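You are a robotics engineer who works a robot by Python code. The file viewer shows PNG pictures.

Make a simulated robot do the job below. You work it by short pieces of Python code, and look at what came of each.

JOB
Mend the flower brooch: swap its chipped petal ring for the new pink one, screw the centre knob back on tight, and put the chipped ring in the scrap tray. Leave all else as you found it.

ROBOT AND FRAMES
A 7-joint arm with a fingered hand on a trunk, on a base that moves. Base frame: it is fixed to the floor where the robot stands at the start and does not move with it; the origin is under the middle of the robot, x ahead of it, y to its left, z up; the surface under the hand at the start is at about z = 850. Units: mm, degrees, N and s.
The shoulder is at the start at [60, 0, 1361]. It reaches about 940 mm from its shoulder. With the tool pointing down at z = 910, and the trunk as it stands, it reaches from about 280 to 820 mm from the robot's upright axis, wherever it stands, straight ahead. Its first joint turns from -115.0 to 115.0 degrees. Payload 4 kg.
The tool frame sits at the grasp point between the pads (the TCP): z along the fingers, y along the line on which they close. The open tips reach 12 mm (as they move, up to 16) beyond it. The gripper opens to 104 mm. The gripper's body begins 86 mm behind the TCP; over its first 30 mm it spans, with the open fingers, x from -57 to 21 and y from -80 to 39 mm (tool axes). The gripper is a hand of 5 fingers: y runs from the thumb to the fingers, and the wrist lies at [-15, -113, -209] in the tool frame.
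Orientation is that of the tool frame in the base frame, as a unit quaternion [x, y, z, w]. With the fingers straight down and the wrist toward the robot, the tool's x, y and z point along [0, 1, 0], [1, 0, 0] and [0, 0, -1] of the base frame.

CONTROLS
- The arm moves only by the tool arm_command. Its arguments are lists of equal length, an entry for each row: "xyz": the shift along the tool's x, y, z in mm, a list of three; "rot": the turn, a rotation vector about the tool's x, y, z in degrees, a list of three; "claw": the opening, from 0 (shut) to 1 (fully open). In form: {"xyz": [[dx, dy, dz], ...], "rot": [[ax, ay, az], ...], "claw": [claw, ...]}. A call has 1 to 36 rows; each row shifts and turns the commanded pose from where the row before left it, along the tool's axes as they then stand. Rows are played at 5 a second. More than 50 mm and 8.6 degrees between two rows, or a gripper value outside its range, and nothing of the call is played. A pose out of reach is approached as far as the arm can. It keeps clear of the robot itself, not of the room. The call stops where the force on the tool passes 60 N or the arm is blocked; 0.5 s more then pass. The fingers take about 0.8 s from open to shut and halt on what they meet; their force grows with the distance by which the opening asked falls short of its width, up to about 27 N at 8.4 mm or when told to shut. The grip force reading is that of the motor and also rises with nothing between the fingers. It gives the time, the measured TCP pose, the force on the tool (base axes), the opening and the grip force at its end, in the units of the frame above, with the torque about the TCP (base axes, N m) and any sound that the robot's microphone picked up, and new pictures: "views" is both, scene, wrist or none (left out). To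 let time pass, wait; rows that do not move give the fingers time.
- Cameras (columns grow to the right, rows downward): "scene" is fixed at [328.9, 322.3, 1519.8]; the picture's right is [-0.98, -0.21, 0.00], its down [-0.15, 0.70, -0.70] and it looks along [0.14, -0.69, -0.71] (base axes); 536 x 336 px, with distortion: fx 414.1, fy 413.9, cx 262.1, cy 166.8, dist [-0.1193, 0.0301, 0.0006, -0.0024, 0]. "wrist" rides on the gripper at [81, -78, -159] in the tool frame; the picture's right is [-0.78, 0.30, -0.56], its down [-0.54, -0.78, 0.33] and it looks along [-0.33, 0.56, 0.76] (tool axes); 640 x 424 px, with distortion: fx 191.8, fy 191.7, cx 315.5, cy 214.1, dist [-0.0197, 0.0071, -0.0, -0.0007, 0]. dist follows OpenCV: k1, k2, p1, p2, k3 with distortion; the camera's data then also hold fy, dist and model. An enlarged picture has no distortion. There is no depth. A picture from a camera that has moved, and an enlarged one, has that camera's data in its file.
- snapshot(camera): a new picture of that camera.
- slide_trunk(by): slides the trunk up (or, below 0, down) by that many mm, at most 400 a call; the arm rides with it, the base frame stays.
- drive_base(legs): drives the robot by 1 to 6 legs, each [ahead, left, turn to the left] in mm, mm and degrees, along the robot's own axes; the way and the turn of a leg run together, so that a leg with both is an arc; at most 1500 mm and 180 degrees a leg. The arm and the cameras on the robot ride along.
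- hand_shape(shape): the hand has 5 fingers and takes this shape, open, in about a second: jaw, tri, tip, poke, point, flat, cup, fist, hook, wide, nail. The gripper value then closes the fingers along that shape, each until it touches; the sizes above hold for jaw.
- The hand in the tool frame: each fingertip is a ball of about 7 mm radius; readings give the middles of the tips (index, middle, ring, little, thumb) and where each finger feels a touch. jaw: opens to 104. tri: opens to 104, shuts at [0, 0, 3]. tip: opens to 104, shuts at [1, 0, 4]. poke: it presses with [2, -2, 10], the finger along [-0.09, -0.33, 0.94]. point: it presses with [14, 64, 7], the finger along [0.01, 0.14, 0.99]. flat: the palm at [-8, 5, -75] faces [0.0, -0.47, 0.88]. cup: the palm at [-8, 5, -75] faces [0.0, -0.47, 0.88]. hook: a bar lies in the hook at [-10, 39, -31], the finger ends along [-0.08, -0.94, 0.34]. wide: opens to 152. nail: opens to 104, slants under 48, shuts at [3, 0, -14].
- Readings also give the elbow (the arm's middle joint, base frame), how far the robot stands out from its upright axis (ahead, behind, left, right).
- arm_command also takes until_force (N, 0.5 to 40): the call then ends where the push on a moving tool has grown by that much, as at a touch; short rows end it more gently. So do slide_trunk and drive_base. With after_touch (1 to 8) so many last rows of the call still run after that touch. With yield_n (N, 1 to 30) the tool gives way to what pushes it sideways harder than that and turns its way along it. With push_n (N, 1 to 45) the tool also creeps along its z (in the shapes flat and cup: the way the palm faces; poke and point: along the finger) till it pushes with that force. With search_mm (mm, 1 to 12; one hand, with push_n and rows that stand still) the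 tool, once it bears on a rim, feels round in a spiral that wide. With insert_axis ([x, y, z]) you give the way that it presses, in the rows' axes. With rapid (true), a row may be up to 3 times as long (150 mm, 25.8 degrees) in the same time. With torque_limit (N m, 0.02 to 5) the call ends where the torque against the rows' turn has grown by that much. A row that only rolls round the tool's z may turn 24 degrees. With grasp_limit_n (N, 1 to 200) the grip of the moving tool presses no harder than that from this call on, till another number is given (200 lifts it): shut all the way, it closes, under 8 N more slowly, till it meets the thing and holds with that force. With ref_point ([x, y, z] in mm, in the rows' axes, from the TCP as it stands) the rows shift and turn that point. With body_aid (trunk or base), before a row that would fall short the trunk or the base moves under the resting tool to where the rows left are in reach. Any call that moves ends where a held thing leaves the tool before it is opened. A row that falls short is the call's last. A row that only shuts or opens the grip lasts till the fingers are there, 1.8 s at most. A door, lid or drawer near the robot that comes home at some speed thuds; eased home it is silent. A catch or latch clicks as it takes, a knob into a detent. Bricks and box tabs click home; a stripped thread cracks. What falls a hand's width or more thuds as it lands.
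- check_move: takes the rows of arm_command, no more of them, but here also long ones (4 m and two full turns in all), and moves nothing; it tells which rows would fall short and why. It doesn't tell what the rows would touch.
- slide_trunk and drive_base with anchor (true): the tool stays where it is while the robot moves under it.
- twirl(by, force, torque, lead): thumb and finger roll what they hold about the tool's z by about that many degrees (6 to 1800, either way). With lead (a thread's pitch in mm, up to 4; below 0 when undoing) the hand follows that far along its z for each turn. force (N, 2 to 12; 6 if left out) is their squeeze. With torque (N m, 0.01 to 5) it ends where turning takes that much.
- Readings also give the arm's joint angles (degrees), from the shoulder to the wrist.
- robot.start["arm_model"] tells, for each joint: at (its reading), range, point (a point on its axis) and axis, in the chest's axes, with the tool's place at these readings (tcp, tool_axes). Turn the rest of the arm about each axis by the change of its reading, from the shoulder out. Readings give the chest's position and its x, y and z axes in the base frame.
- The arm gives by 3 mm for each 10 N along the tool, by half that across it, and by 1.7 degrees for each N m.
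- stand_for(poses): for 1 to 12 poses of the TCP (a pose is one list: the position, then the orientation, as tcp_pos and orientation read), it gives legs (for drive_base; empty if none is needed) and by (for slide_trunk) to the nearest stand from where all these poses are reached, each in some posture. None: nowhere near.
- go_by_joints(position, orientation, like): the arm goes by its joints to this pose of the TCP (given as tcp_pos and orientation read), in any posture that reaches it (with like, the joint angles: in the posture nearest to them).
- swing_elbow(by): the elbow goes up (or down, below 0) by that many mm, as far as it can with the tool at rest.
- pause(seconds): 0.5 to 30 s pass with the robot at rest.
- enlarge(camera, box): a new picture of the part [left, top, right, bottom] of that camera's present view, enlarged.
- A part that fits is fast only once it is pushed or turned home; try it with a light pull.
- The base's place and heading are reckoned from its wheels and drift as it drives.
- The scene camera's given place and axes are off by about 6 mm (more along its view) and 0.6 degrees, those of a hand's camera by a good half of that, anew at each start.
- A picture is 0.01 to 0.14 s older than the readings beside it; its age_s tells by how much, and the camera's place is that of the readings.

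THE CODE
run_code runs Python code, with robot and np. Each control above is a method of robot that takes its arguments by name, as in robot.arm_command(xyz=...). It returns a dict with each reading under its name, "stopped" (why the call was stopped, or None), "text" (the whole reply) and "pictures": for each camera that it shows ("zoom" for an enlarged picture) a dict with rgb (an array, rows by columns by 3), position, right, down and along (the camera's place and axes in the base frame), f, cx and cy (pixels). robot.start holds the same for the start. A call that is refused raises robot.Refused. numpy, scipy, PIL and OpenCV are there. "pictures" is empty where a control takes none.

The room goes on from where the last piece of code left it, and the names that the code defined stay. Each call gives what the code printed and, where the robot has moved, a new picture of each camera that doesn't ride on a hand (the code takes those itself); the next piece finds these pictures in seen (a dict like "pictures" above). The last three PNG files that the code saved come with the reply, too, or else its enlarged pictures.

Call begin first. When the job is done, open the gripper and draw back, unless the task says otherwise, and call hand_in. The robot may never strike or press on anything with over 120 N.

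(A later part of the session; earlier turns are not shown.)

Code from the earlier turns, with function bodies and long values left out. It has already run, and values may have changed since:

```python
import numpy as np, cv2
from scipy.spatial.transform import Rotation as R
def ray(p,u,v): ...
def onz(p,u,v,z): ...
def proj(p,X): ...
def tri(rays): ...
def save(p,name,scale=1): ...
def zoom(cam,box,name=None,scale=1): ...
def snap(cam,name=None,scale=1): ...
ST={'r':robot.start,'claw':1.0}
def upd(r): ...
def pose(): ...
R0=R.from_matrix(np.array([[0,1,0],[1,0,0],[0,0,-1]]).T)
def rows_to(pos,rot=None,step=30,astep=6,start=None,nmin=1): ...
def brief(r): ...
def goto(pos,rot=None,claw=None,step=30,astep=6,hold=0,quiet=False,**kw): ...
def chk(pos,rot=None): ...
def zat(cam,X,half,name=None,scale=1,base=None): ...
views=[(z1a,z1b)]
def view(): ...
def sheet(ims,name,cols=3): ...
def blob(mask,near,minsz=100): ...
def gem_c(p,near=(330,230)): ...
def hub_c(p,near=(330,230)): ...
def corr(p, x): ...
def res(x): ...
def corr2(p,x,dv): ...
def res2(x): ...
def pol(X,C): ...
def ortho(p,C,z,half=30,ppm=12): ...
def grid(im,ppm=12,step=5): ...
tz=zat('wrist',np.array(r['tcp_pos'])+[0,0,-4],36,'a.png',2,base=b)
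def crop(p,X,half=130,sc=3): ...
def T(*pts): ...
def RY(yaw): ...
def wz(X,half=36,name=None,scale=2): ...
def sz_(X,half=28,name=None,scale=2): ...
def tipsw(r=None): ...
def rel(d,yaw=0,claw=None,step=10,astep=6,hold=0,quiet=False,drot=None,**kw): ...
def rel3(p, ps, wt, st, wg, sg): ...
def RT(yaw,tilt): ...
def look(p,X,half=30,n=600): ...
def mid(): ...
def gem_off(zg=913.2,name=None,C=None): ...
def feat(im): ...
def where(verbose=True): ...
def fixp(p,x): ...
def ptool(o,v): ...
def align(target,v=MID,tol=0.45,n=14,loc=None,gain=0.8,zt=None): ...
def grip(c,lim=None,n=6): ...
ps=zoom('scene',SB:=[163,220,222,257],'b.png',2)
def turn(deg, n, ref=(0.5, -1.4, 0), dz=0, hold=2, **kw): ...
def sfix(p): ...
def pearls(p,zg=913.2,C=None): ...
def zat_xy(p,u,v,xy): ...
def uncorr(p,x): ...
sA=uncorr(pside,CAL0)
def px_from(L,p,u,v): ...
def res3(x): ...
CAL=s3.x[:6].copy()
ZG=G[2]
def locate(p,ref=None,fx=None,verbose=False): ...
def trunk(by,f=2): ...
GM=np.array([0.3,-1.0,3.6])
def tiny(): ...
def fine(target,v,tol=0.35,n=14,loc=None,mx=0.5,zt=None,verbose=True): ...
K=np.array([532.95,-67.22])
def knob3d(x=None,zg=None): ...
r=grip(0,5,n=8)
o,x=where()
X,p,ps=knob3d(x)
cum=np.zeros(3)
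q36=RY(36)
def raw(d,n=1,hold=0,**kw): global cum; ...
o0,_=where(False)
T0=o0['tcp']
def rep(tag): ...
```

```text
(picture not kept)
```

```python
for a,c in views:
    q=R.from_quat(a['q']); print(q.inv().apply(a['position']-a['tcp']), np.round(q.inv().apply(a['along']),4).tolist(), np.round(q.inv().apply(a['right']),4).tolist())
tiny()
```

```text
[  81.17  -78.83 -159.87] [-0.3327, 0.5562, 0.7615] [-0.7775, 0.2952, -0.5552]
[  81.2   -78.45 -159.82] [-0.3357, 0.5547, 0.7613] [-0.7756, 0.2958, -0.5577]
[  80.2   -79.19 -160.1 ] [-0.332, 0.5564, 0.7618] [-0.7775, 0.2958, -0.5548]
[  81.46  -77.16 -158.6 ] [-0.3351, 0.5566, 0.7602] [-0.7775, 0.2922, -0.5568]
[  81.38  -79.14 -160.15] [-0.3345, 0.5561, 0.7609] [-0.7755, 0.2964, -0.5575]
[  80.44  -77.61 -157.11] [-0.3351, 0.5526, 0.7632] [-0.7763, 0.297, -0.5559]
[  81.82  -77.92 -158.54] [-0.3346, 0.5556, 0.7612] [-0.7761, 0.2957, -0.557]
at 169 s; pictures: z.png
```

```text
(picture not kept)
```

```python
smp=[v[0] for v in views]+[tz,sA]
def camR(p): 
    M=np.stack([p['right'],p['down'],p['along']],1); return R.from_matrix(M)
RM=R.concatenate([R.from_quat(p['q']).inv()*camR(p) for p in smp]).mean()
RMc=R.from_rotvec(CAL[3:],degrees=True)*RM
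PMc=np.array([81.05,-78.2,-159.1])+CAL[:3]
def intool(p):
    o=dict(p); M=RMc.as_matrix(); o['position']=PMc.copy(); o['right'],o['down'],o['along']=M[:,0],M[:,1],M[:,2]; return o
tt=intool(tz)
ims=[]
for X in ([0.2,17.25,4.0],[-0.1,-18.2,3.1]):
    X=np.array(X); a=X-tt['position']; D=np.linalg.norm(a); a/=D
    rt_=np.cross(tt['down'],a); rt_/=np.linalg.norm(rt_); dn_=np.cross(a,rt_)
    n=600; f=25*D; c=(n-1)/2
    uu,vv=np.meshgrid((np.arange(n)-c)/f,(np.arange(n)-c)/f); d=uu[...,None]*rt_+vv[...,None]*dn_+a
    z=d@tt['along']; im=cv2.remap(tt['rgb'],(tt['f']*(d@tt['right'])/z+tt['cx']).astype(np.float32),(tt['f']*(d@tt['down'])/z+tt['cy']).astype(np.float32),cv2.INTER_CUBIC)
    cv2.circle(im,(300,300),175,(255,0,0),1); cv2.drawMarker(im,(300,300),(255,0,0)); ims.append(im); print(rt_,dn_)
sheet(ims,'a.png',2)
```

```text
[-0.77  0.3  -0.56] [-0.49 -0.84  0.24]
[-0.79  0.33 -0.52] [-0.44 -0.89  0.11]
at 169 s; pictures: a.png
```

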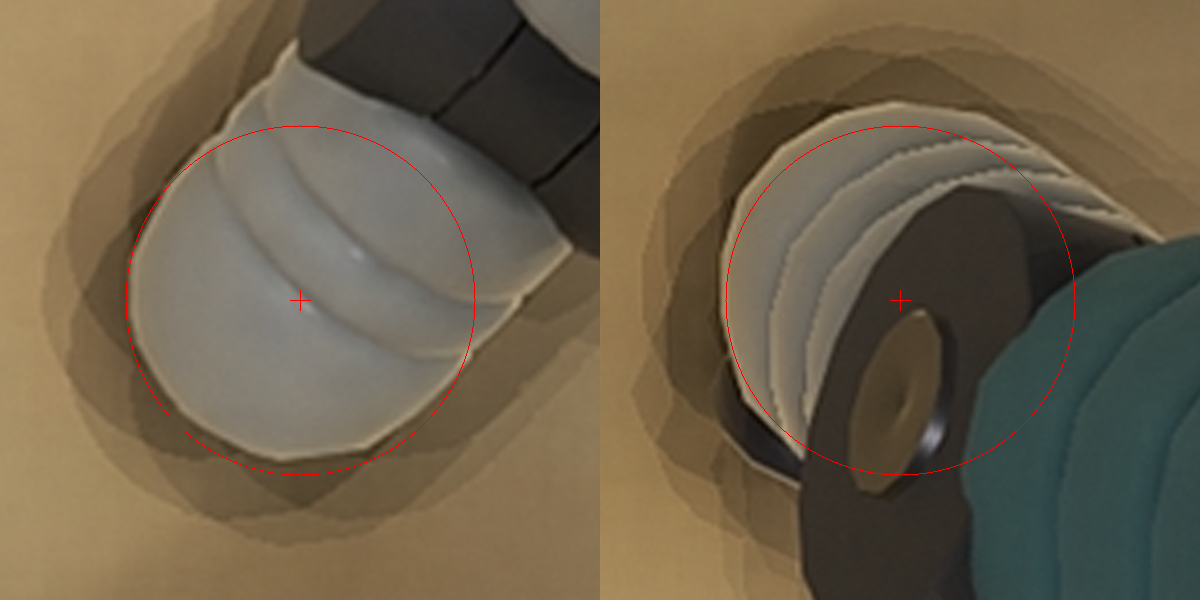

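```python
dP=-(0.1*np.array([-0.78,0.31,-0.54])-0.3*np.array([-0.47,-0.86,0.18]))
PMc=PMc+dP
def settool(o):
    q=camR(o)*RMc.inv(); o['q']=q.as_quat(); o['tcp']=o['position']-q.apply(PMc); return o
LOG=[]
def where(verbose=True):
    p=wz([520,-75,875],half=80); o,x=locate(p,verbose=verbose); o=settool(o); LOG.append(o['tcp']-p['tcp'])
    if verbose: print('tcp true',o['tcp'],'read',p['tcp'],'rv',(R.from_quat(o['q'])*R0.inv()).as_rotvec(degrees=True))
    return o,x
cum=np.zeros(3); o0,_=where(); T0=o0['tcp']
def rep(tag):
    o,x=where(False); print(tag,'true-cmd',o['tcp']-T0-cum)
for d in ([0,0,3],[0,0,-3],[1,0,0],[0,1,0],[-1,0,0],[0,-1,0],[0,0,8],[0,0,-8],[0.4,0,0],[0,0.4,0]): raw(d,1,1); rep(d)
print(np.mean(LOG,0),np.std(LOG,0)); tiny()
```

```text
8 feat, corr [-0.23  0.58  0.55  0.01 -0.    0.06] rms 0.02
tcp true [534.09 -68.18 923.87] read [534.4 -67.9 923.7] rv [-0.   -0.   36.14]
[0, 0, 3] true-cmd [ 0.41  0.42 -0.52]
[0, 0, -3] true-cmd [0.15 0.71 0.06]
[1, 0, 0] true-cmd [-0.09  0.17  0.13]
[0, 1, 0] true-cmd [-0.21  0.11 -0.42]
[-1, 0, 0] true-cmd [ 0.5   0.51 -0.3 ]
[0, -1, 0] true-cmd [0.53 0.92 0.11]
[0, 0, 8] true-cmd [ 0.4   0.3  -0.18]
[0, 0, -8] true-cmd [ 0.18  0.88 -0.07]
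[0.4, 0, 0] true-cmd [ 0.32  0.52 -0.05]
[0, 0.4, 0] true-cmd [ 0.29  0.39 -0.16]
[-0.45  0.09 -0.1 ] [0.6  0.86 0.39]
at 175 s; pictures: scene, z.png
```

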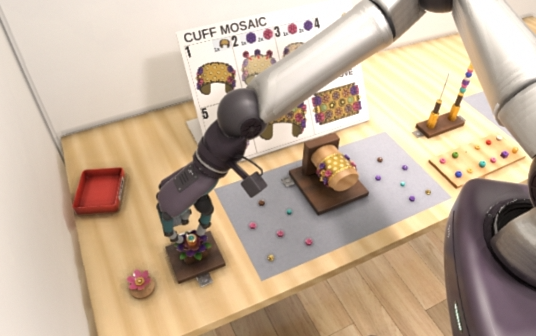

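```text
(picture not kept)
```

```python
GM=np.array([0.2,-0.7,3.6])
def fine(target,v,tol=0.4,n=6,loc=None,mx=8,zt=None,verbose=False,ztol=0.35):
    loc=loc or where
    for i in range(n+1):
        o,x=loc(False); c=ptool(o,v); e=np.r_[np.array(target[:2])-c[:2], 0 if zt is None else zt-c[2]]
        if verbose: print(i,'err',e,'z',round(c[2],2))
        if (np.linalg.norm(e[:2])<tol and abs(e[2])<ztol) or i==n: break
        r=rel(0.9*e*min(1,mx/np.linalg.norm(e)),hold=1,quiet=True)
        if r['stopped']: break
    print('fine:',i,'err',e,'at',c); return o,x
def yaw_now(): return (pose()[1]*R0.inv()).as_rotvec(degrees=True)[2]
rel([0,0,0],yaw=8-36,hold=1)
o,x=where()
o,x=fine(K,GM)
o,x=fine(K,GM,zt=912.2)
X,p,ps=knob3d(x)
r=grip(0,12,n=9)
o,x=where(); print(ptool(o,GM))
X,p,ps=knob3d(x)
sheet([p['rgb'],ps['rgb']],'a.png',2)
```

```text
stop: None | pos [535.0, -66.7, 925.2] rv [0.32 0.   7.87] F [-0.2, 0.2, 0.0] T [-0.03, -0.01, 0.0] w 23.0 g 0.0
    joints allow a turn about the tool's z of: [130.0, -10.0]
8 feat, corr [-0.85  0.47 -0.2   0.16 -0.03  0.06] rms 0.35
tcp true [534.37 -66.64 923.91] read [535.  -66.7 925.2] rv [ 0.46 -0.04  7.87]
fine: 3 err [-0.07  0.16  0.  ] at [533.02 -67.38 920.09]
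fine: 3 err [-0.23 -0.29  0.29] at [533.18 -66.93 911.91]
gem3d [532.65 -67.05 914.11] [0.15 0.15] wrist on axis [532.92 -67.25 913.34] scene on axis [532.82 -67.29 913.94] pearls (np.float64(5.3), np.float64(13.8))
stop: None | pos [534.9, -68.1, 915.7] rv [0.16 0.   7.87] F [0.6, -0.1, -0.6] T [-0.02, -0.01, -0.03] w 24.3 g 12.3
    mean force: [0.37, -0.76, 0.08]
    touch: [[1.9, 19.6, 9.9], -, -, -, [0.2, -20.8, 8.7]]
    joints allow a turn about the tool's z of: [130.0, -10.0]
   tips [0.8, 16.6, 2.9] [0.0, -17.0, 2.3]
8 feat, corr [-1.92 -0.97 -0.24  0.24 -0.02  0.04] rms 0.36
tcp true [534.11 -67.72 914.71] read [534.9 -68.1 915.7] rv [ 0.57 -0.02  7.92]
[533.39 -67.58 911.11]
gem3d [533.79 -64.87 914.64] [0.07 0.07] wrist on axis [534.38 -65.3  913.46] scene on axis [534.61 -66.31 912.45] pearls (np.float64(5.7), np.float64(15.2))
at 182 s; pictures: scene, a.png
```

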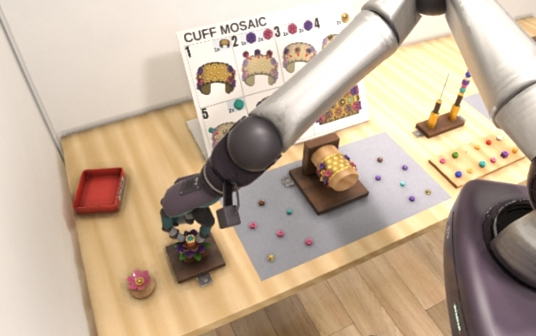

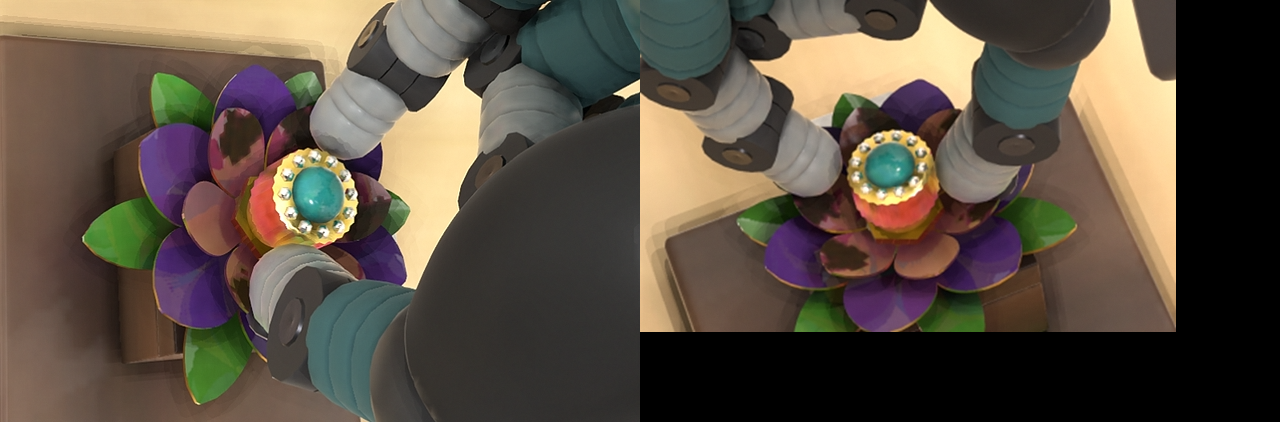

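```python
grip(0.26,4,n=3)
rel([0,0,7],hold=1,quiet=True)
rel([0,0,0],yaw=28,claw=0.2,hold=2)
o,x=fine(K,GM)
X,p,ps=knob3d(x)
o,x=fine(K,GM,zt=912.5)
r=grip(0,4,n=6)
o,x=where(); print(ptool(o,GM))
X,p,ps=knob3d(x)
sheet([p['rgb'],ps['rgb']],'a.png',2)
```

```text
stop: None | pos [534.9, -67.6, 916.1] rv [0.32 0.   7.87] F [-1.0, 0.5, 1.2] T [-0.01, 0.03, 0.01] w 28.1 g 0.1
    mean force: [-0.1, -0.43, 0.19]
    touch: [[1.4, 21.7, 10.4], -, -, -, [-0.4, -19.9, 9.7]]
    joints allow a turn about the tool's z of: [130.0, -10.0]
   tips [-0.4, 21.7, 4.4] [-0.3, -22.1, 2.6]
stop: None | pos [535.0, -68.3, 921.6] rv [ 0.16  0.   36.1 ] F [-0.2, -0.1, -0.2] T [0.01, -0.02, 0.02] w 17.9 g 0.1
    mean force: [0.19, -0.2, 0.09]
    joints allow a turn about the tool's z of: [0.0, -170.0]
fine: 2 err [-0.25 -0.03  0.  ] at [533.2  -67.19 918.46]
gem3d [533.07 -66.56 914.54] [0.02 0.02] wrist on axis [533.07 -66.56 914.52] scene on axis [533.33 -67.02 913.84] pearls (np.float64(4.7), np.float64(19.8))
fine: 2 err [-0.28  0.24  0.19] at [533.23 -67.46 912.31]
stop: None | pos [534.7, -67.1, 916.0] rv [ 0.16  0.   36.1 ] F [0.8, 1.2, 1.3] T [0.01, -0.01, 0.0] w 10.2 g 3.9
    mean force: [0.19, 0.18, 0.21]
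    touch: [[1.1, 8.0, 3.7], -, -, -, [1.9, -9.0, 3.9]]
    joints allow a turn about the tool's z of: [0.0, -170.0]
   tips [0.9, 12.5, 3.7] [0.9, -15.2, 2.8]
8 feat, corr [-0.67  0.86  0.5  -0.02  0.    0.14] rms 0.02
tcp true [533.99 -67.16 915.6 ] read [534.7 -67.1 916. ] rv [ 0.03  0.17 36.18]
[533.3  -67.41 912.  ]
gem3d [531.86 -66.75 915.08] [0.03 0.03] wrist on axis [533.   -66.95 913.35] scene on axis [532.31 -67.57 913.84] pearls (np.float64(4.1), np.float64(15.2))
at 190 s; pictures: scene, a.png
```

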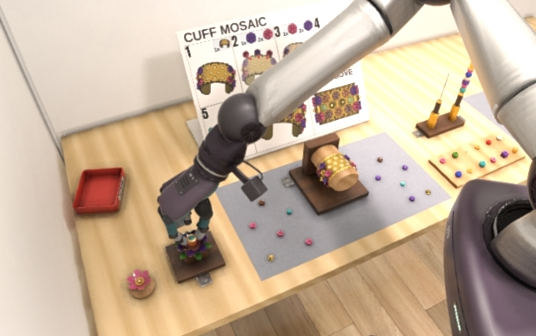

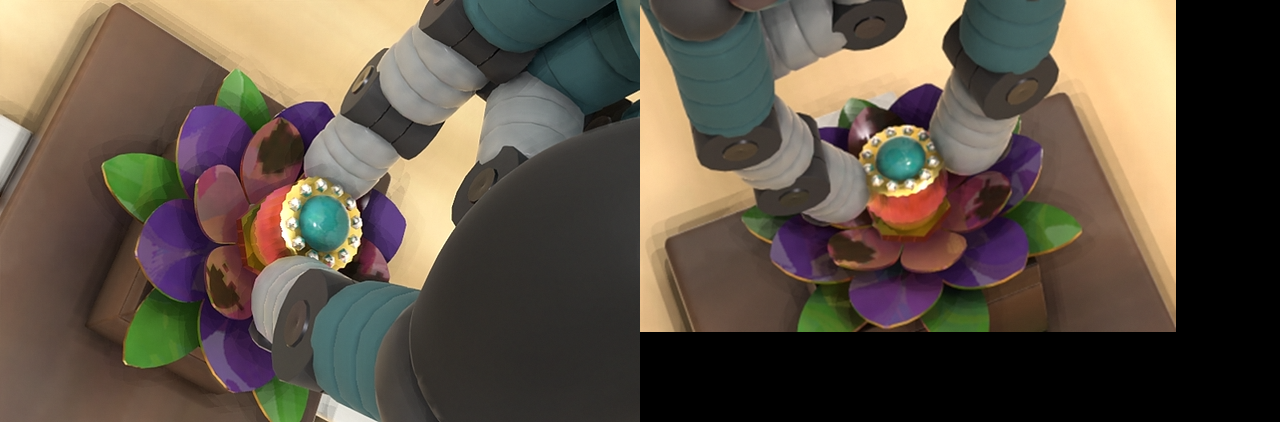

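```python
r=grip(0,12,n=8)
ims=[]
for i in range(4):
    r=turn(-15,4,ref=(1.0,-1.2,0),torque_limit=0.35)
    ps=zoom('scene',SB); ims.append(ps['rgb']); print('   ',r['fingertips'][0],r['fingertips'][4])
    try: print('   ',pearls(sfix(ps),ZG))
    except Exception as e: print('no gem')
    if r['stopped']: break
sheet(ims,'a.png',2)
```

```text
stop: None | pos [534.5, -66.9, 916.4] rv [ 0.16  0.   36.1 ] F [-0.1, -0.4, 0.7] T [0.03, -0.02, 0.01] w 8.7 g 5.5
    mean force: [0.28, -0.09, 0.13]
    touch: [[1.8, 7.7, 4.9], -, -, -, [2.4, -8.6, 3.2]]
    joints allow a turn about the tool's z of: [0.0, -170.0]
   tips [-0.3, 12.7, 5.8] [0.2, -14.1, 3.2]
stop: None | pos [534.1, -67.5, 916.8] rv [ 0.08  0.08 50.74] F [0.6, 0.3, -0.3] T [0.03, -0.02, -0.06] w 11.1 g 5.4
    mean force: [0.99, -0.11, 0.66]
    touch: [[-0.2, 8.2, 4.2], -, -, -, [1.8, -8.4, 2.8]]
    joints allow a turn about the tool's z of: [10.0, -150.0]
    [0.2, 12.7, 4.2] [1.9, -14.7, 3.0]
    (np.float64(6.2), np.float64(14.5), array([531.96, -66.61, 914.45]))
stop: None | pos [533.6, -67.0, 917.0] rv [ 0.    0.17 65.87] F [1.5, -0.5, 0.7] T [-0.01, -0.01, -0.06] w 8.9 g 11.5
    mean force: [0.99, -0.17, 0.4]
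    touch: [[1.0, 7.7, 4.8], -, -, -, [0.6, -8.0, 3.2]]
    joints allow a turn about the tool's z of: [30.0, -140.0]
    [-0.4, 11.8, 5.3] [1.7, -13.2, 2.2]
    (np.float64(10.2), np.float64(13.5), array([531.98, -66.87, 914.45]))
stop: None | pos [534.0, -65.5, 915.1] rv [ 0.35 -0.18 81.05] F [1.0, -0.1, 2.0] T [0.0, 0.0, -0.05] w 9.2 g 12.3
    mean force: [0.06, -0.72, 2.06]
    touch: [[1.7, 8.2, 5.4], -, -, -, [0.3, -7.8, 2.6]]
    joints allow a turn about the tool's z of: [40.0, -120.0]
    [-0.4, 11.8, 5.3] [1.4, -13.8, 3.2]
    (np.float64(0.8), np.float64(6.2), array([532.13, -67.46, 914.45]))
stop: None | pos [534.5, -65.8, 915.0] rv [ 0.37  0.   95.73] F [0.4, 0.3, 1.6] T [0.02, -0.01, -0.06] w 9.2 g 12.1
    mean force: [0.64, -0.42, 1.26]
    touch: [[1.8, 8.2, 3.9], -, -, -, [-0.7, -8.7, 3.8]]
    joints allow a turn about the tool's z of: [60.0, -110.0]
    [0.5, 11.7, 4.5] [-1.0, -13.8, 3.7]
    (np.float64(6.1), np.float64(0.3), array([540.56, -71.73, 914.45]))
at 198 s; pictures: scene, a.png
```

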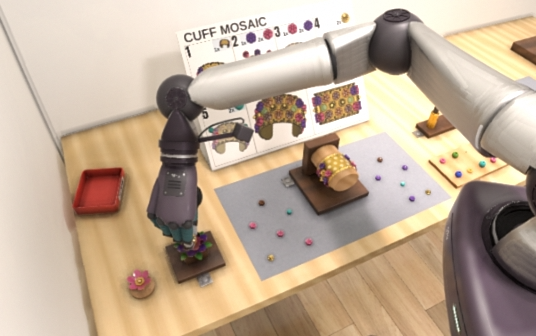

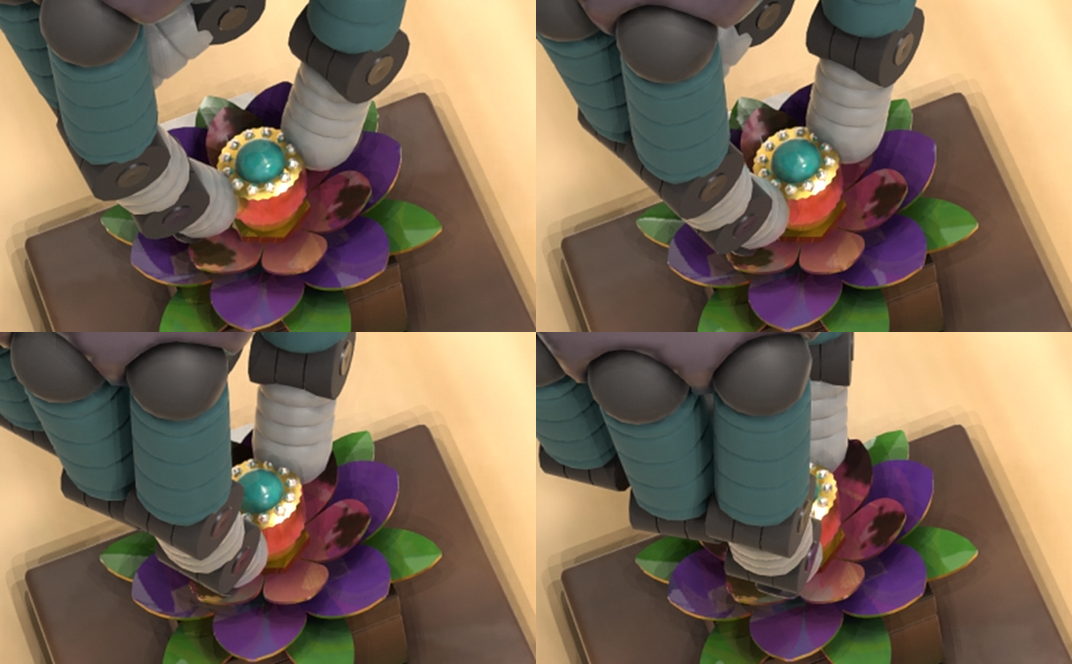

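```python
def wp():
    p=wz(np.r_[K,ZG]); a=pearls(p,ZG+0.3); print('    yaw',round(yaw_now(),1),'pearls',a[0],a[1],'rel to hand',round((a[0]-yaw_now())%30,1),a[2]); return p
ims=[wp()['rgb']]
for i in range(3):
    r=turn(-10,3,ref=(0.5,-1.2,0),torque_limit=0.35); ims.append(wp()['rgb'])
    if r['stopped']: break
print(r['elbow'],r['joint angles'])
sheet([ims[0],ims[-1]],'a.png',2)
```

```text
yaw 95.7 pearls 18.4 13.0 rel to hand 12.7 [534.35 -66.07 914.75]
stop: None | pos [534.4, -65.7, 915.0] rv [  0.37   0.   105.74] F [0.6, -0.4, 2.5] T [0.01, 0.0, -0.1] w 9.2 g 12.1
    mean force: [0.9, -0.38, 1.8]
    touch: [[1.1, 7.9, 4.1], -, -, -, [-1.3, -8.8, 3.5]]
    joints allow a turn about the tool's z of: [70.0, -100.0]
    yaw 105.7 pearls 28.1 14.7 rel to hand 12.4 [532.81 -67.19 914.75]
stop: None | pos [534.3, -65.6, 915.1] rv [  0.58   0.   115.77] F [2.3, -1.3, 2.2] T [0.03, 0.0, -0.03] w 8.5 g 11.6
    mean force: [1.15, -1.1, 2.54]
    touch: [[1.5, 6.5, 4.0], -, -, -, [-0.3, -8.8, 2.5]]
    joints allow a turn about the tool's z of: [80.0, -90.0]
    yaw 115.8 pearls 7.2 15.3 rel to hand 11.4 [531.97 -68.6  914.75]
stop: None | pos [534.3, -65.4, 915.2] rv [  0.3   -0.1  126.11] F [2.4, 0.0, 1.9] T [-0.02, -0.01, -0.04] w 8.4 g 12.1
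    mean force: [0.72, -1.09, 2.59]
    touch: [[0.7, 6.3, 3.7], -, -, -, [-0.8, -9.2, 2.9]]
    joints allow a turn about the tool's z of: [90.0, -80.0]
    yaw 126.1 pearls 16.1 15.1 rel to hand 10.0 [533.52 -65.68 914.75]
[286.4, -266.2, 1196.7] [49.4, 94.1, 79.4, 68.8, -54.6, 90.3, -109.8]
at 201 s; pictures: scene, a.png
```

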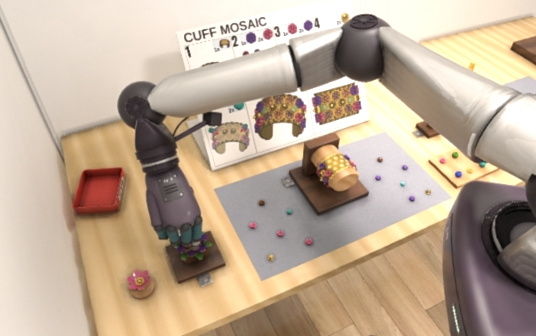

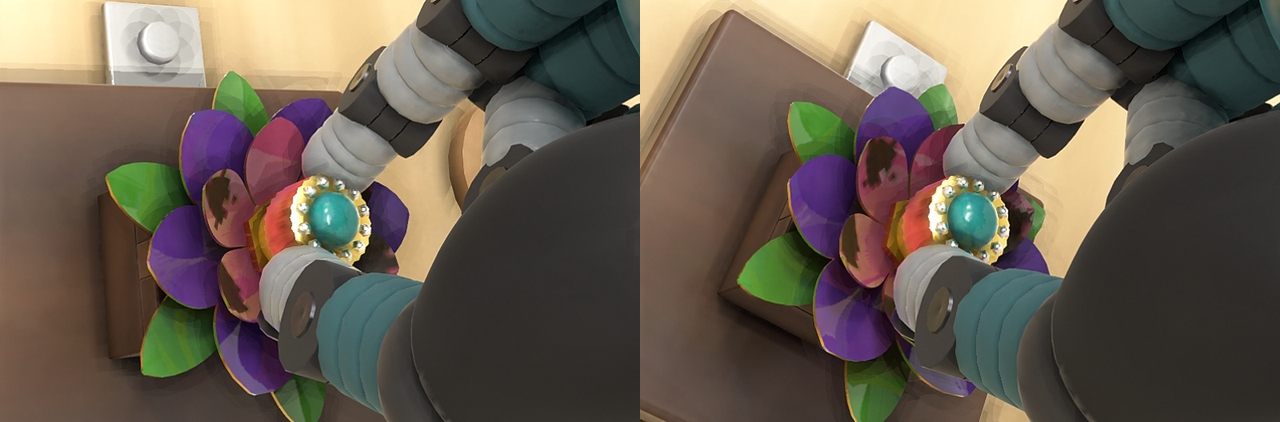

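```python
def release_back(dyaw,up=6):
    r=grip(0.21,n=3)
    rel([0,0,up],hold=0,quiet=True)
    n=int(np.ceil(abs(dyaw)/8))
    r=upd(robot.arm_command(xyz=[[0,0,0]]*(n+1),rot=[[0,0,-dyaw/n]]*n+[[0,0,0]],claw=[ST['claw']]*(n+1),ref_point=[0.5,-1.0,0])); brief(r); print(r['joint angles'])
release_back(36-yaw_now())
o,x=where()
X,p,ps=knob3d(x)
sheet([p['rgb'],ps['rgb']],'a.png',2)
```

```text
stop: None | pos [534.0, -65.6, 914.9] rv [  0.3   -0.1  126.11] F [1.2, -0.9, 1.0] T [0.01, -0.01, -0.03] w 19.6 g 1.0
    mean force: [0.64, -0.75, 2.34]
    touch: [[1.1, 8.4, 3.0], -, -, -, [1.5, -10.0, 5.0]]
    joints allow a turn about the tool's z of: [90.0, -80.0]
   tips [0.7, 13.7, 3.1] [-0.2, -15.7, 1.3]
stop: None | pos [533.9, -65.5, 921.4] rv [ 0.08  0.08 35.74] F [-0.2, -0.3, -0.6] T [-0.01, -0.03, -0.03] w 23.2 g 0.0
    joints allow a turn about the tool's z of: [0.0, -170.0]
[65.6, 74.0, 60.9, 105.2, -75.1, 21.5, -7.2]
8 feat, corr [-0.03 -0.72 -0.58 -0.01  0.    0.08] rms 0.02
tcp true [533.37 -66.24 920.83] read [533.9 -65.5 921.4] rv [ 0.14  0.04 35.82]
gem3d [532.65 -66.91 914.38] [0.1 0.1] wrist on axis [533.   -66.95 913.69] scene on axis [532.88 -67.26 913.96] pearls (np.float64(15.0), np.float64(10.3))
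at 207 s; pictures: scene, a.png
```

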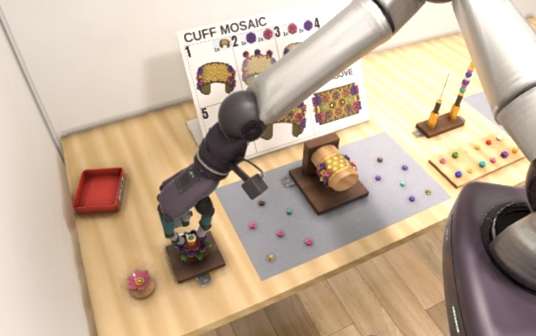

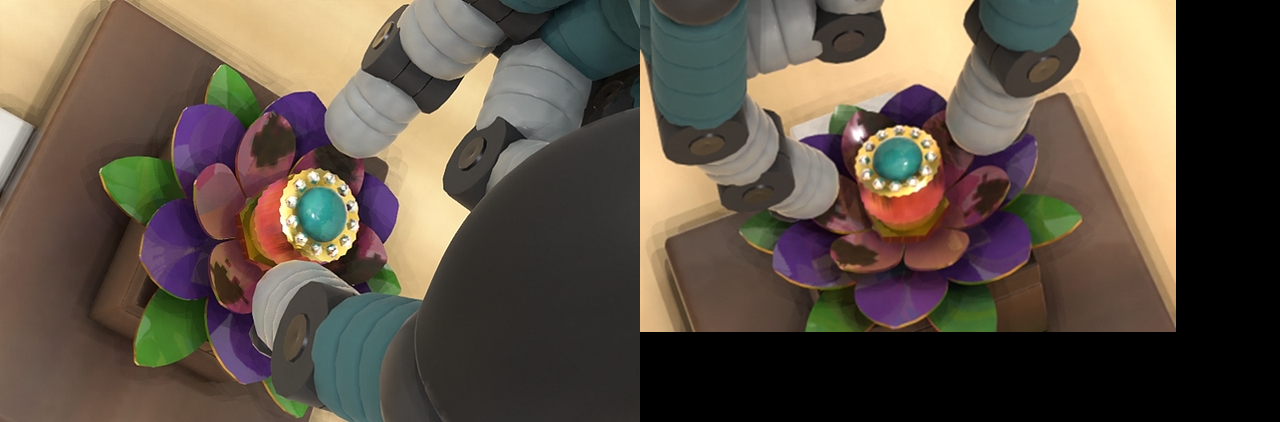

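```python
def spin(dyaw,ref=(0.5,-1.0,0),st=8,hold=1,quiet=True,**kw):
    n=int(np.ceil(abs(dyaw)/st))
    r=upd(robot.arm_command(xyz=[[0,0,0]]*(n+hold),rot=[[0,0,-dyaw/n]]*n+[[0,0,0]]*hold,claw=[ST['claw']]*(n+hold),ref_point=list(ref),**kw))
    if not quiet or r['stopped']: brief(r)
    return r
def line(r): 
    t=[l for l in r['text'].split('\n') if l.startswith(('touch','sound','mean force')) or 'click' in l or 'crack' in l or 'thud' in l]
    print('  yaw',round(yaw_now(),1),'pos',r['tcp_pos'],'F',r['contact_force'],'Tz',r['wrist_torque'][2],'w',r['width'],'g',r['grip_force'],r['stopped'] or '',' | '.join(t))
def qgrip(c,lim=None,n=6):
    ST['claw']=c; kw={} if lim is None else dict(grasp_limit_n=lim)
    r=upd(robot.arm_command(xyz=[[0,0,0]]*n,rot=[[0,0,0]]*n,claw=[c]*n,**kw)); line(r); return r
def leaftip(ps):
    h=cv2.cvtColor(ps['rgb'],cv2.COLOR_RGB2HSV); m=(h[...,0]>38)&(h[...,0]<70)&(h[...,1]>70); m[:170]=0; m[270:]=0; m[:,:385]=0
    ys,xs=np.nonzero(m); k=xs>=xs.max()-12; return np.array([xs[k].mean(),ys[k].mean()])
GM=np.array([0.7,-1.0,3.6])
def approach(zb,y0):
    o,x=fine(K,GM); z=ptool(o,GM)[2]
    if y0!=36: spin(y0-36,ref=(GM[0],GM[1],0))
    r=rel([0,0,zb-z],hold=1,quiet=True,step=3); line(r); return r
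def ungrip_back():
    qgrip(0.22,n=6); rel([0,0,7],quiet=True); r=spin(36-yaw_now(),ref=(GM[0],GM[1],0)); line(r)
K=np.array([532.8,-67.05])
approach(912.4,-24)
r=qgrip(0,11,n=14)
sheet([wz(np.r_[K,ZG])['rgb'],zoom('scene',SB)['rgb']],'a.png',2)
```

```text
fine: 5 err [ 0.29 -0.03  0.  ] at [532.51 -67.02 916.71]
  yaw -23.9 pos [534.5, -69.3, 916.6] F [0.2, 0.5, 0.4] Tz -0.01 w 23.2 g 0.2  
  yaw -24.0 pos [534.7, -69.4, 916.6] F [0.8, -0.1, 0.6] Tz -0.03 w 15.1 g 10.7  mean force: [-0.12, -0.25, 0.16] | touch: [[0.8, 7.1, 2.9], -, -, -, [0.0, -8.6, 2.5]]
at 216 s; pictures: scene, a.png
```

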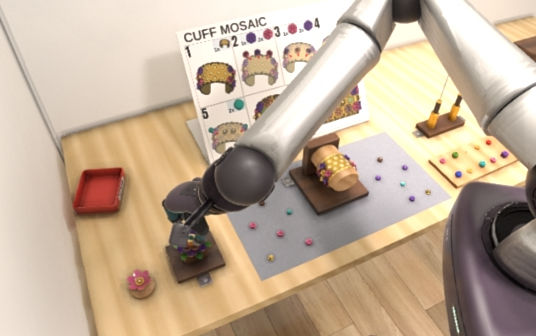

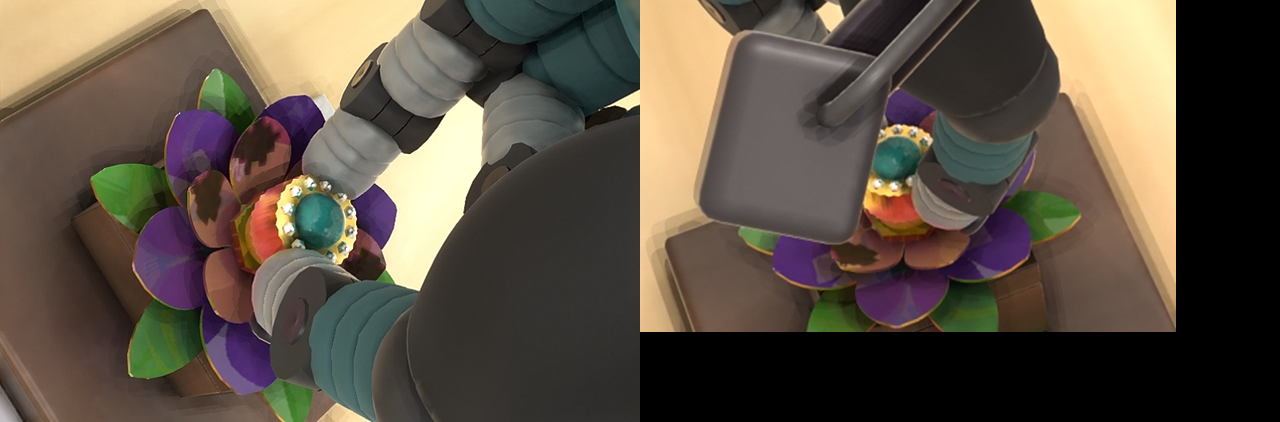

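```python
def ccw(total,parts=5,st=4):
    for i in range(parts):
        r=spin(total/parts,ref=(GM[0],GM[1],0),st=st,hold=0,torque_limit=0.3); line(r)
        if r['stopped']: return False
    return True
def lifttest(h=2.5):
    a=zoom('scene',SB); r=rel([0,0,h],hold=2,quiet=True,step=1.3); line(r); b=zoom('scene',SB)
    d=leaftip(b)-leaftip(a); print('leaf',leaftip(a),'moved px',d); return d,a,b
ok=ccw(150)
d,a,b=lifttest()
sheet([a['rgb'],b['rgb']],'a.png',2)
```

```text
yaw 5.8 pos [534.2, -67.3, 917.3] F [1.5, -0.9, -0.2] Tz -0.04 w 14.2 g 6.5  touch: [[1.8, 7.8, 4.1], -, -, -, [1.3, -7.5, 2.2]]
  yaw 35.6 pos [534.4, -66.8, 917.4] F [1.3, -0.7, 0.4] Tz -0.03 w 13.5 g 11.0  touch: [[1.6, 8.3, 4.6], -, -, -, [-0.1, -7.9, 2.1]]
  yaw 65.8 pos [533.2, -67.3, 916.6] F [1.0, -0.2, 0.9] Tz 0.01 w 13.2 g 11.6  touch: [[1.7, 7.3, 4.6], -, -, -, [1.1, -8.0, 1.7]]
  yaw 95.7 pos [534.7, -67.9, 916.7] F [1.8, 0.3, 0.9] Tz -0.04 w 13.2 g 10.6  touch: [[1.4, 8.0, 5.1], -, -, -, [1.4, -9.4, 3.2]]
  yaw 125.5 pos [534.2, -67.7, 916.6] F [1.1, 0.9, 2.8] Tz -0.05 w 13.2 g 10.9  touch: [[3.2, 6.7, 3.4], -, -, -, [2.0, -9.0, 2.7]]
  yaw 125.7 pos [533.3, -66.4, 918.5] F [1.0, -0.2, -2.0] Tz 0.01 w 13.1 g 11.4  mean force: [0.49, -0.03, -1.18] | touch: [[2.0, 7.8, 3.9], -, -, -, [2.1, -8.4, 2.6]]
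leaf [435.33 216.8 ] moved px [ 0.06 -2.48]
at 228 s; pictures: scene, a.png
```

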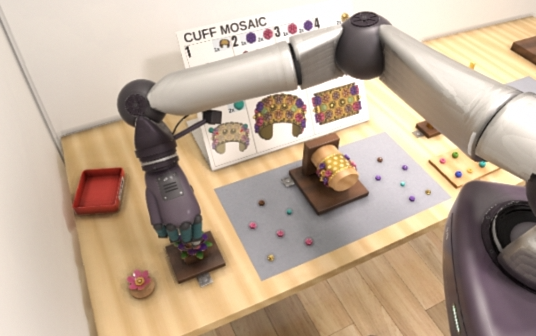

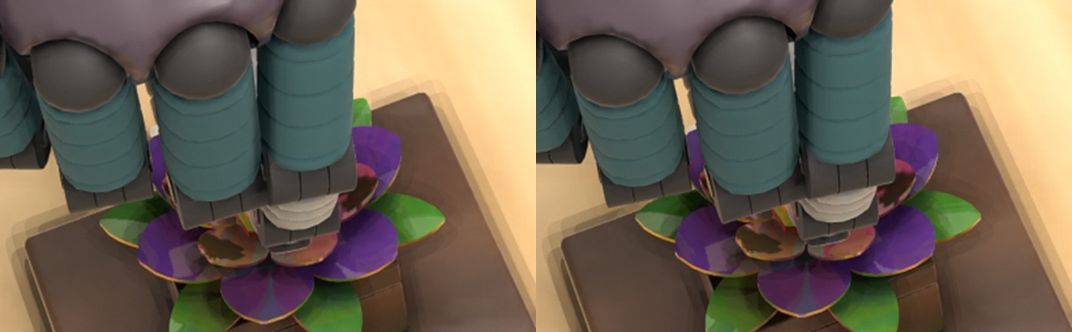

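```python
rel([0,0,-2.3],hold=1,quiet=True,step=1.3)
ungrip_back()
o,x=where()
X,p,ps=knob3d(x); print(leaftip(ps))
sheet([p['rgb'],ps['rgb']],'a.png',2)
```

```text
yaw 125.7 pos [532.6, -67.1, 918.1] F [0.4, -0.7, 0.3] Tz 0.01 w 24.0 g 0.0  mean force: [0.15, 0.03, 0.03]
  yaw 35.9 pos [534.7, -66.9, 924.2] F [-0.1, 0.1, 0.3] Tz -0.03 w 24.0 g 0.1  
8 feat, corr [ 0.    0.57 -0.38  0.   -0.    0.03] rms 0.01
tcp true [533.75 -66.84 924.3 ] read [534.7 -66.9 924.2] rv [ 0.09 -0.03 36.15]
gem3d [533.03 -66.8  915.1 ] [0.04 0.04] wrist on axis [532.85 -66.78 915.44] scene on axis [533.07 -66.9  914.9 ] pearls (np.float64(18.8), np.float64(21.1))
[430.18 212.56]
at 235 s; pictures: scene, a.png
```

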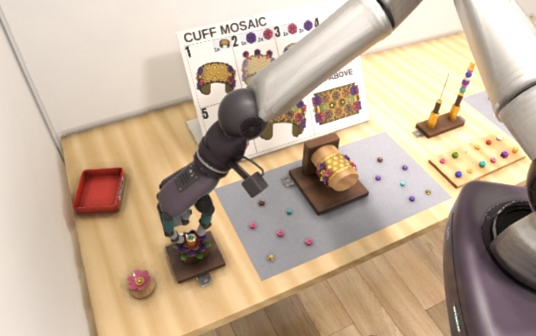

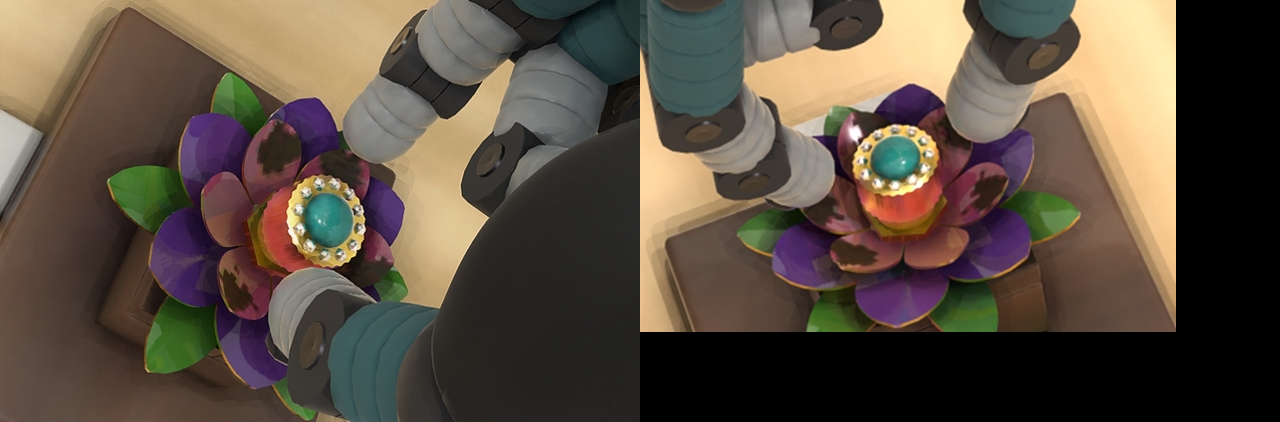

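```python
TURNS=250
def stroke(zg):
    global TURNS
    approach(max(912.4,zg-3.2),-24)
    r=qgrip(0,9,n=10)
    t=[l for l in r['text'].split('\n') if l.startswith('touch')]
    if not t or r['grip_force']<3 or abs(r['fingertips'][0][1]-r['fingertips'][4][1])>31.5: print('bad grip',r['fingertips']); return None
    if not ccw(150,3): return None
    TURNS+=145
    d,a,b=lifttest(2.5)
    if d[1]>-1.0: sheet([a['rgb'],b['rgb']],'a.png',2); print('FREE?'); return None
    rel([0,0,-2.3],hold=1,quiet=True,step=1.3)
    ungrip_back()
    X,p,ps=knob3d(zg=zg); print('turned',TURNS,leaftip(ps)); sheet([p['rgb'],ps['rgb']],'a.png',2)
    return X
zg=915.1
for k in range(2):
    X=stroke(zg)
    if X is None: break
    zg=X[2]; K=0.5*K+0.5*X[:2]
```

```text
fine: 0 err [ 0.27 -0.19  0.  ] at [532.53 -66.86 920.69]
  yaw -23.8 pos [534.3, -68.1, 916.2] F [-0.4, -0.4, 1.2] Tz -0.02 w 24.0 g 0.1  touch: [[-5.4, 18.5, 11.1], -, -, -, -]
  yaw -23.8 pos [534.4, -68.2, 915.8] F [-0.1, 0.2, 0.7] Tz 0.02 w 12.9 g 9.3  mean force: [0.11, -0.34, 0.24] | touch: [[0.6, 7.3, 3.8], -, -, -, [0.9, -9.4, 3.0]]
  yaw 26.0 pos [534.7, -69.0, 915.0] F [1.9, -1.0, 0.5] Tz -0.05 w 13.0 g 9.0  touch: [[1.3, 9.0, 4.1], -, -, -, [-0.3, -9.3, 1.7]]
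  yaw 76.3 pos [535.0, -67.6, 915.1] F [1.9, -0.4, 1.5] Tz -0.01 w 12.9 g 9.1  touch: [[1.1, 7.0, 3.5], -, -, -, [-0.8, -8.3, 2.0]]
  yaw 126.3 pos [533.9, -67.2, 915.4] F [2.8, 0.4, 2.0] Tz -0.01 w 12.3 g 8.8  touch: [[0.8, 7.7, 4.4], -, -, -, [-0.2, -8.9, 3.1]]
  yaw 126.3 pos [532.2, -66.6, 917.7] F [-0.3, 0.0, -1.2] Tz 0.04 w 12.1 g 9.6  mean force: [0.34, -0.23, -0.95] | touch: [[0.8, 7.8, 4.6], -, -, -, [0.8, -8.9, 2.8]]
leaf [434.29 215.81] moved px [1.69 1.77]
FREE?
at 252 s; pictures: scene, a.png
```

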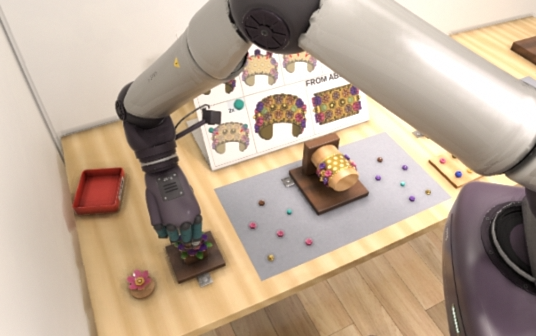

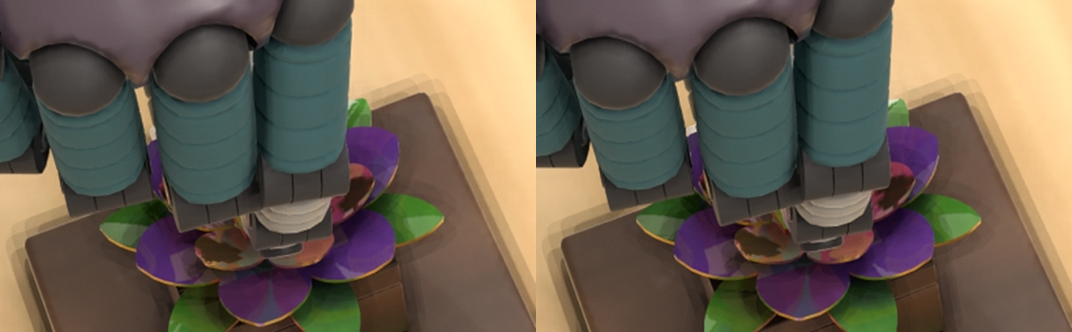

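```python
def tz_(name=None):
    # fixed window of the wrist picture around the fingertips
    p=zoom('wrist',WB); p['tcp']=np.array(ST['r']['tcp_pos']); p['q']=np.array(ST['r']['orientation']); p=corr(p,CAL)
    if name: save(p,name,2)
    return p
b=snap('wrist'); u,v=proj(b,mid()-[0,0,8])[0]; WB=[u-54,v-36,u+54,v+36]; print(WB)
a1=tz_(); s1=zoom('scene',SB)
r=rel([0,0,2],hold=3,quiet=True,step=1); line(r)
a2=tz_(); s2_=zoom('scene',SB)
print(gem_c(a1,(350,200))[:2],gem_c(a2,(350,200))[:2],leaftip(s1),leaftip(s2_))
sheet([a1['rgb'],a2['rgb'],s1['rgb'],s2_['rgb']],'a.png',2)
```

```text
[np.float64(252.15523726077095), np.float64(214.73966321283694), np.float64(360.15523726077095), np.float64(286.73966321283694)]
  yaw 126.3 pos [533.4, -65.7, 918.8] F [0.1, -0.8, -0.9] Tz -0.04 w 12.4 g 8.6  mean force: [0.32, -0.07, -0.81] | touch: [[1.0, 8.1, 3.8], -, -, -, [1.2, -9.3, 3.0]]
(np.float64(349.4773100054675), np.float64(205.83925642427556)) (np.float64(349.87584767866457), np.float64(206.57902973395932)) [435.98 217.57] [434.28 209.68]
at 254 s; pictures: scene, a.png
```

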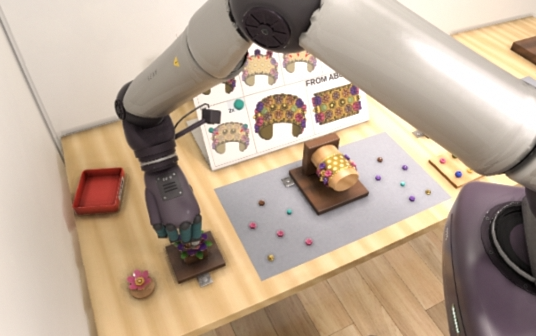

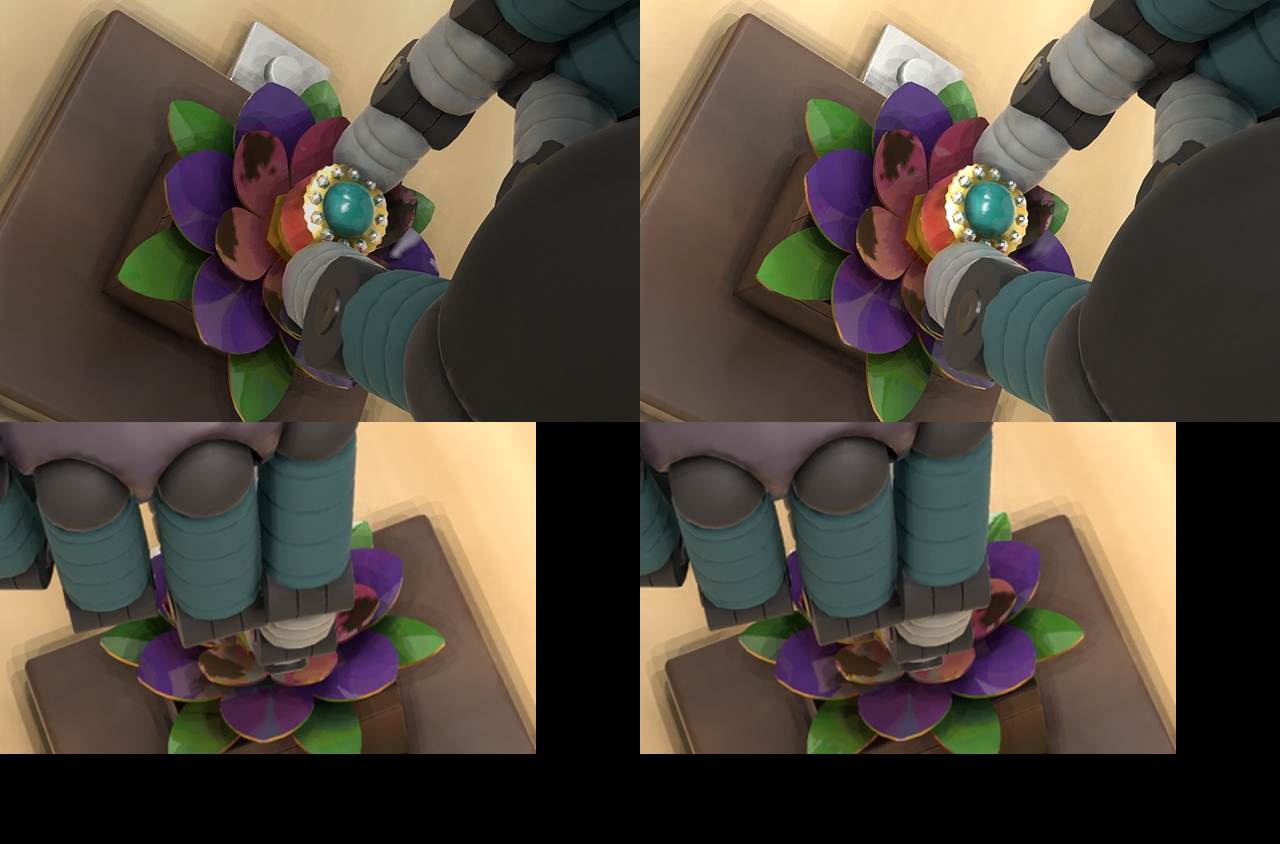

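```python
def meanF(s=1.5):
    r=upd(robot.pause(seconds=s))
    l=[l for l in r['text'].split('\n') if l.startswith('mean force')][0]
    return np.array(eval(l.split(':')[1]))
def shift(a,b,box=(120,90,260,340)):
    x0,y0,x1,y1=box; A=feat(a['rgb'])[...,1:]; B=feat(b['rgb'])[...,1:]
    A=np.dstack([A,A[...,0]]); B=np.dstack([B,B[...,0]])
    c=cv2.matchTemplate(np.ascontiguousarray(B[y0-30:y1+30,x0-30:x1+30]),np.ascontiguousarray(A[y0:y1,x0:x1]),cv2.TM_CCOEFF_NORMED); iy,ix=np.unravel_index(c.argmax(),c.shape)
    return np.array([ix-30,iy-30])
print(meanF())
r=rel([0,0,-4.2],hold=1,quiet=True,step=1.0,until_force=3); line(r)
ungrip_back(); TURNS=395
X,p,ps=knob3d(zg=915.5); print(leaftip(ps))
def stroke(zg):
    global TURNS
    approach(max(912.7,zg-3.2),-24)
    r=qgrip(0,9,n=10)
    t=[l for l in r['text'].split('\n') if l.startswith('touch')]
    if not t or r['grip_force']<3 or abs(r['fingertips'][0][1]-r['fingertips'][4][1])>31.5: print('bad grip',r['fingertips']); return None
    if not ccw(150,3): return None
    TURNS+=145
    a=tz_(); r=rel([0,0,3.5],hold=1,quiet=True,step=1.2); F=meanF(); b=tz_(); d=shift(a,b); print('LIFT F',F,'flower shift',d)
    if F[2]>-0.45 or d[0]<-7: sheet([a['rgb'],b['rgb']],'a.png',2); print('FREE?'); return None
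    rel([0,0,-3.2],hold=1,quiet=True,step=1.2)
    ungrip_back()
    X,p,ps=knob3d(zg=zg); print('turned',TURNS,leaftip(ps)); sheet([p['rgb'],ps['rgb']],'a.png',2)
    return X
zg=X[2]; K=0.5*K+0.5*X[:2]
X=stroke(zg)
```

```text
[ 0.47 -0.68 -1.26]
  yaw 126.0 pos [534.8, -65.5, 916.5] F [1.8, 0.2, 0.4] Tz -0.02 w 11.5 g 3.7  touch: [[1.1, 7.1, 4.3], -, -, -, [-0.1, -8.5, 3.0]]
  yaw 126.3 pos [534.8, -65.5, 916.5] F [0.3, -0.8, 1.2] Tz -0.03 w 24.1 g 0.1  mean force: [0.47, -0.5, 1.01] | touch: [[3.4, 20.3, 12.2], -, -, -, [0.3, -22.9, 10.0]]
  yaw 35.8 pos [534.1, -67.9, 922.4] F [-0.3, -0.4, -0.3] Tz -0.02 w 24.6 g 0.0  
gem3d [532.61 -66.76 915.43] [0.03 0.03] wrist on axis [532.84 -66.82 915.12] scene on axis [532.76 -67.07 914.9 ] pearls (np.float64(16.6), np.float64(24.3))
[432.4  218.31]
fine: 0 err [ 0.25 -0.03  0.  ] at [532.45 -66.88 919.26]
  yaw -23.9 pos [534.3, -68.6, 917.0] F [0.2, 0.3, -0.2] Tz 0.0 w 24.6 g 0.0  
  yaw -23.9 pos [534.3, -68.7, 916.6] F [0.0, -0.8, -0.4] Tz -0.01 w 14.2 g 9.5  mean force: [-0.11, -0.12, 0.17] | touch: [[0.6, 7.0, 4.1], -, -, -, [0.0, -8.8, 2.1]]
  yaw 26.0 pos [535.4, -68.2, 916.8] F [1.0, 0.1, -0.9] Tz -0.03 w 14.2 g 8.9  touch: [[1.1, 8.3, 3.8], -, -, -, [-0.3, -9.2, 2.5]]
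  yaw 75.9 pos [534.7, -66.0, 916.4] F [0.4, 0.3, 0.4] Tz 0.04 w 13.4 g 9.5  touch: [[1.0, 7.3, 5.1], -, -, -, [0.8, -10.1, 2.3]]
  yaw 126.1 pos [533.6, -66.5, 917.1] F [1.2, 0.0, 0.2] Tz -0.02 w 12.8 g 9.0  touch: [[2.2, 6.7, 3.0], -, -, -, [-0.3, -8.8, 1.9]]
LIFT F [ 0.17  0.28 -0.97] flower shift [-1  0]
  yaw 126.1 pos [532.0, -67.0, 918.3] F [0.2, 0.4, 0.2] Tz 0.04 w 22.9 g 0.1  mean force: [0.0, -0.05, 0.15]
  yaw 35.7 pos [534.4, -68.8, 924.3] F [0.5, 0.0, 0.0] Tz 0.01 w 24.2 g 0.0  
gem3d [532.8  -67.04 915.51] [0.01 0.01] wrist on axis [532.68 -67.02 915.71] scene on axis [532.72 -66.9  915.73] pearls (np.float64(17.4), np.float64(19.1))
turned 540 [432.13 222.16]
at 288 s; pictures: scene, a.png
```

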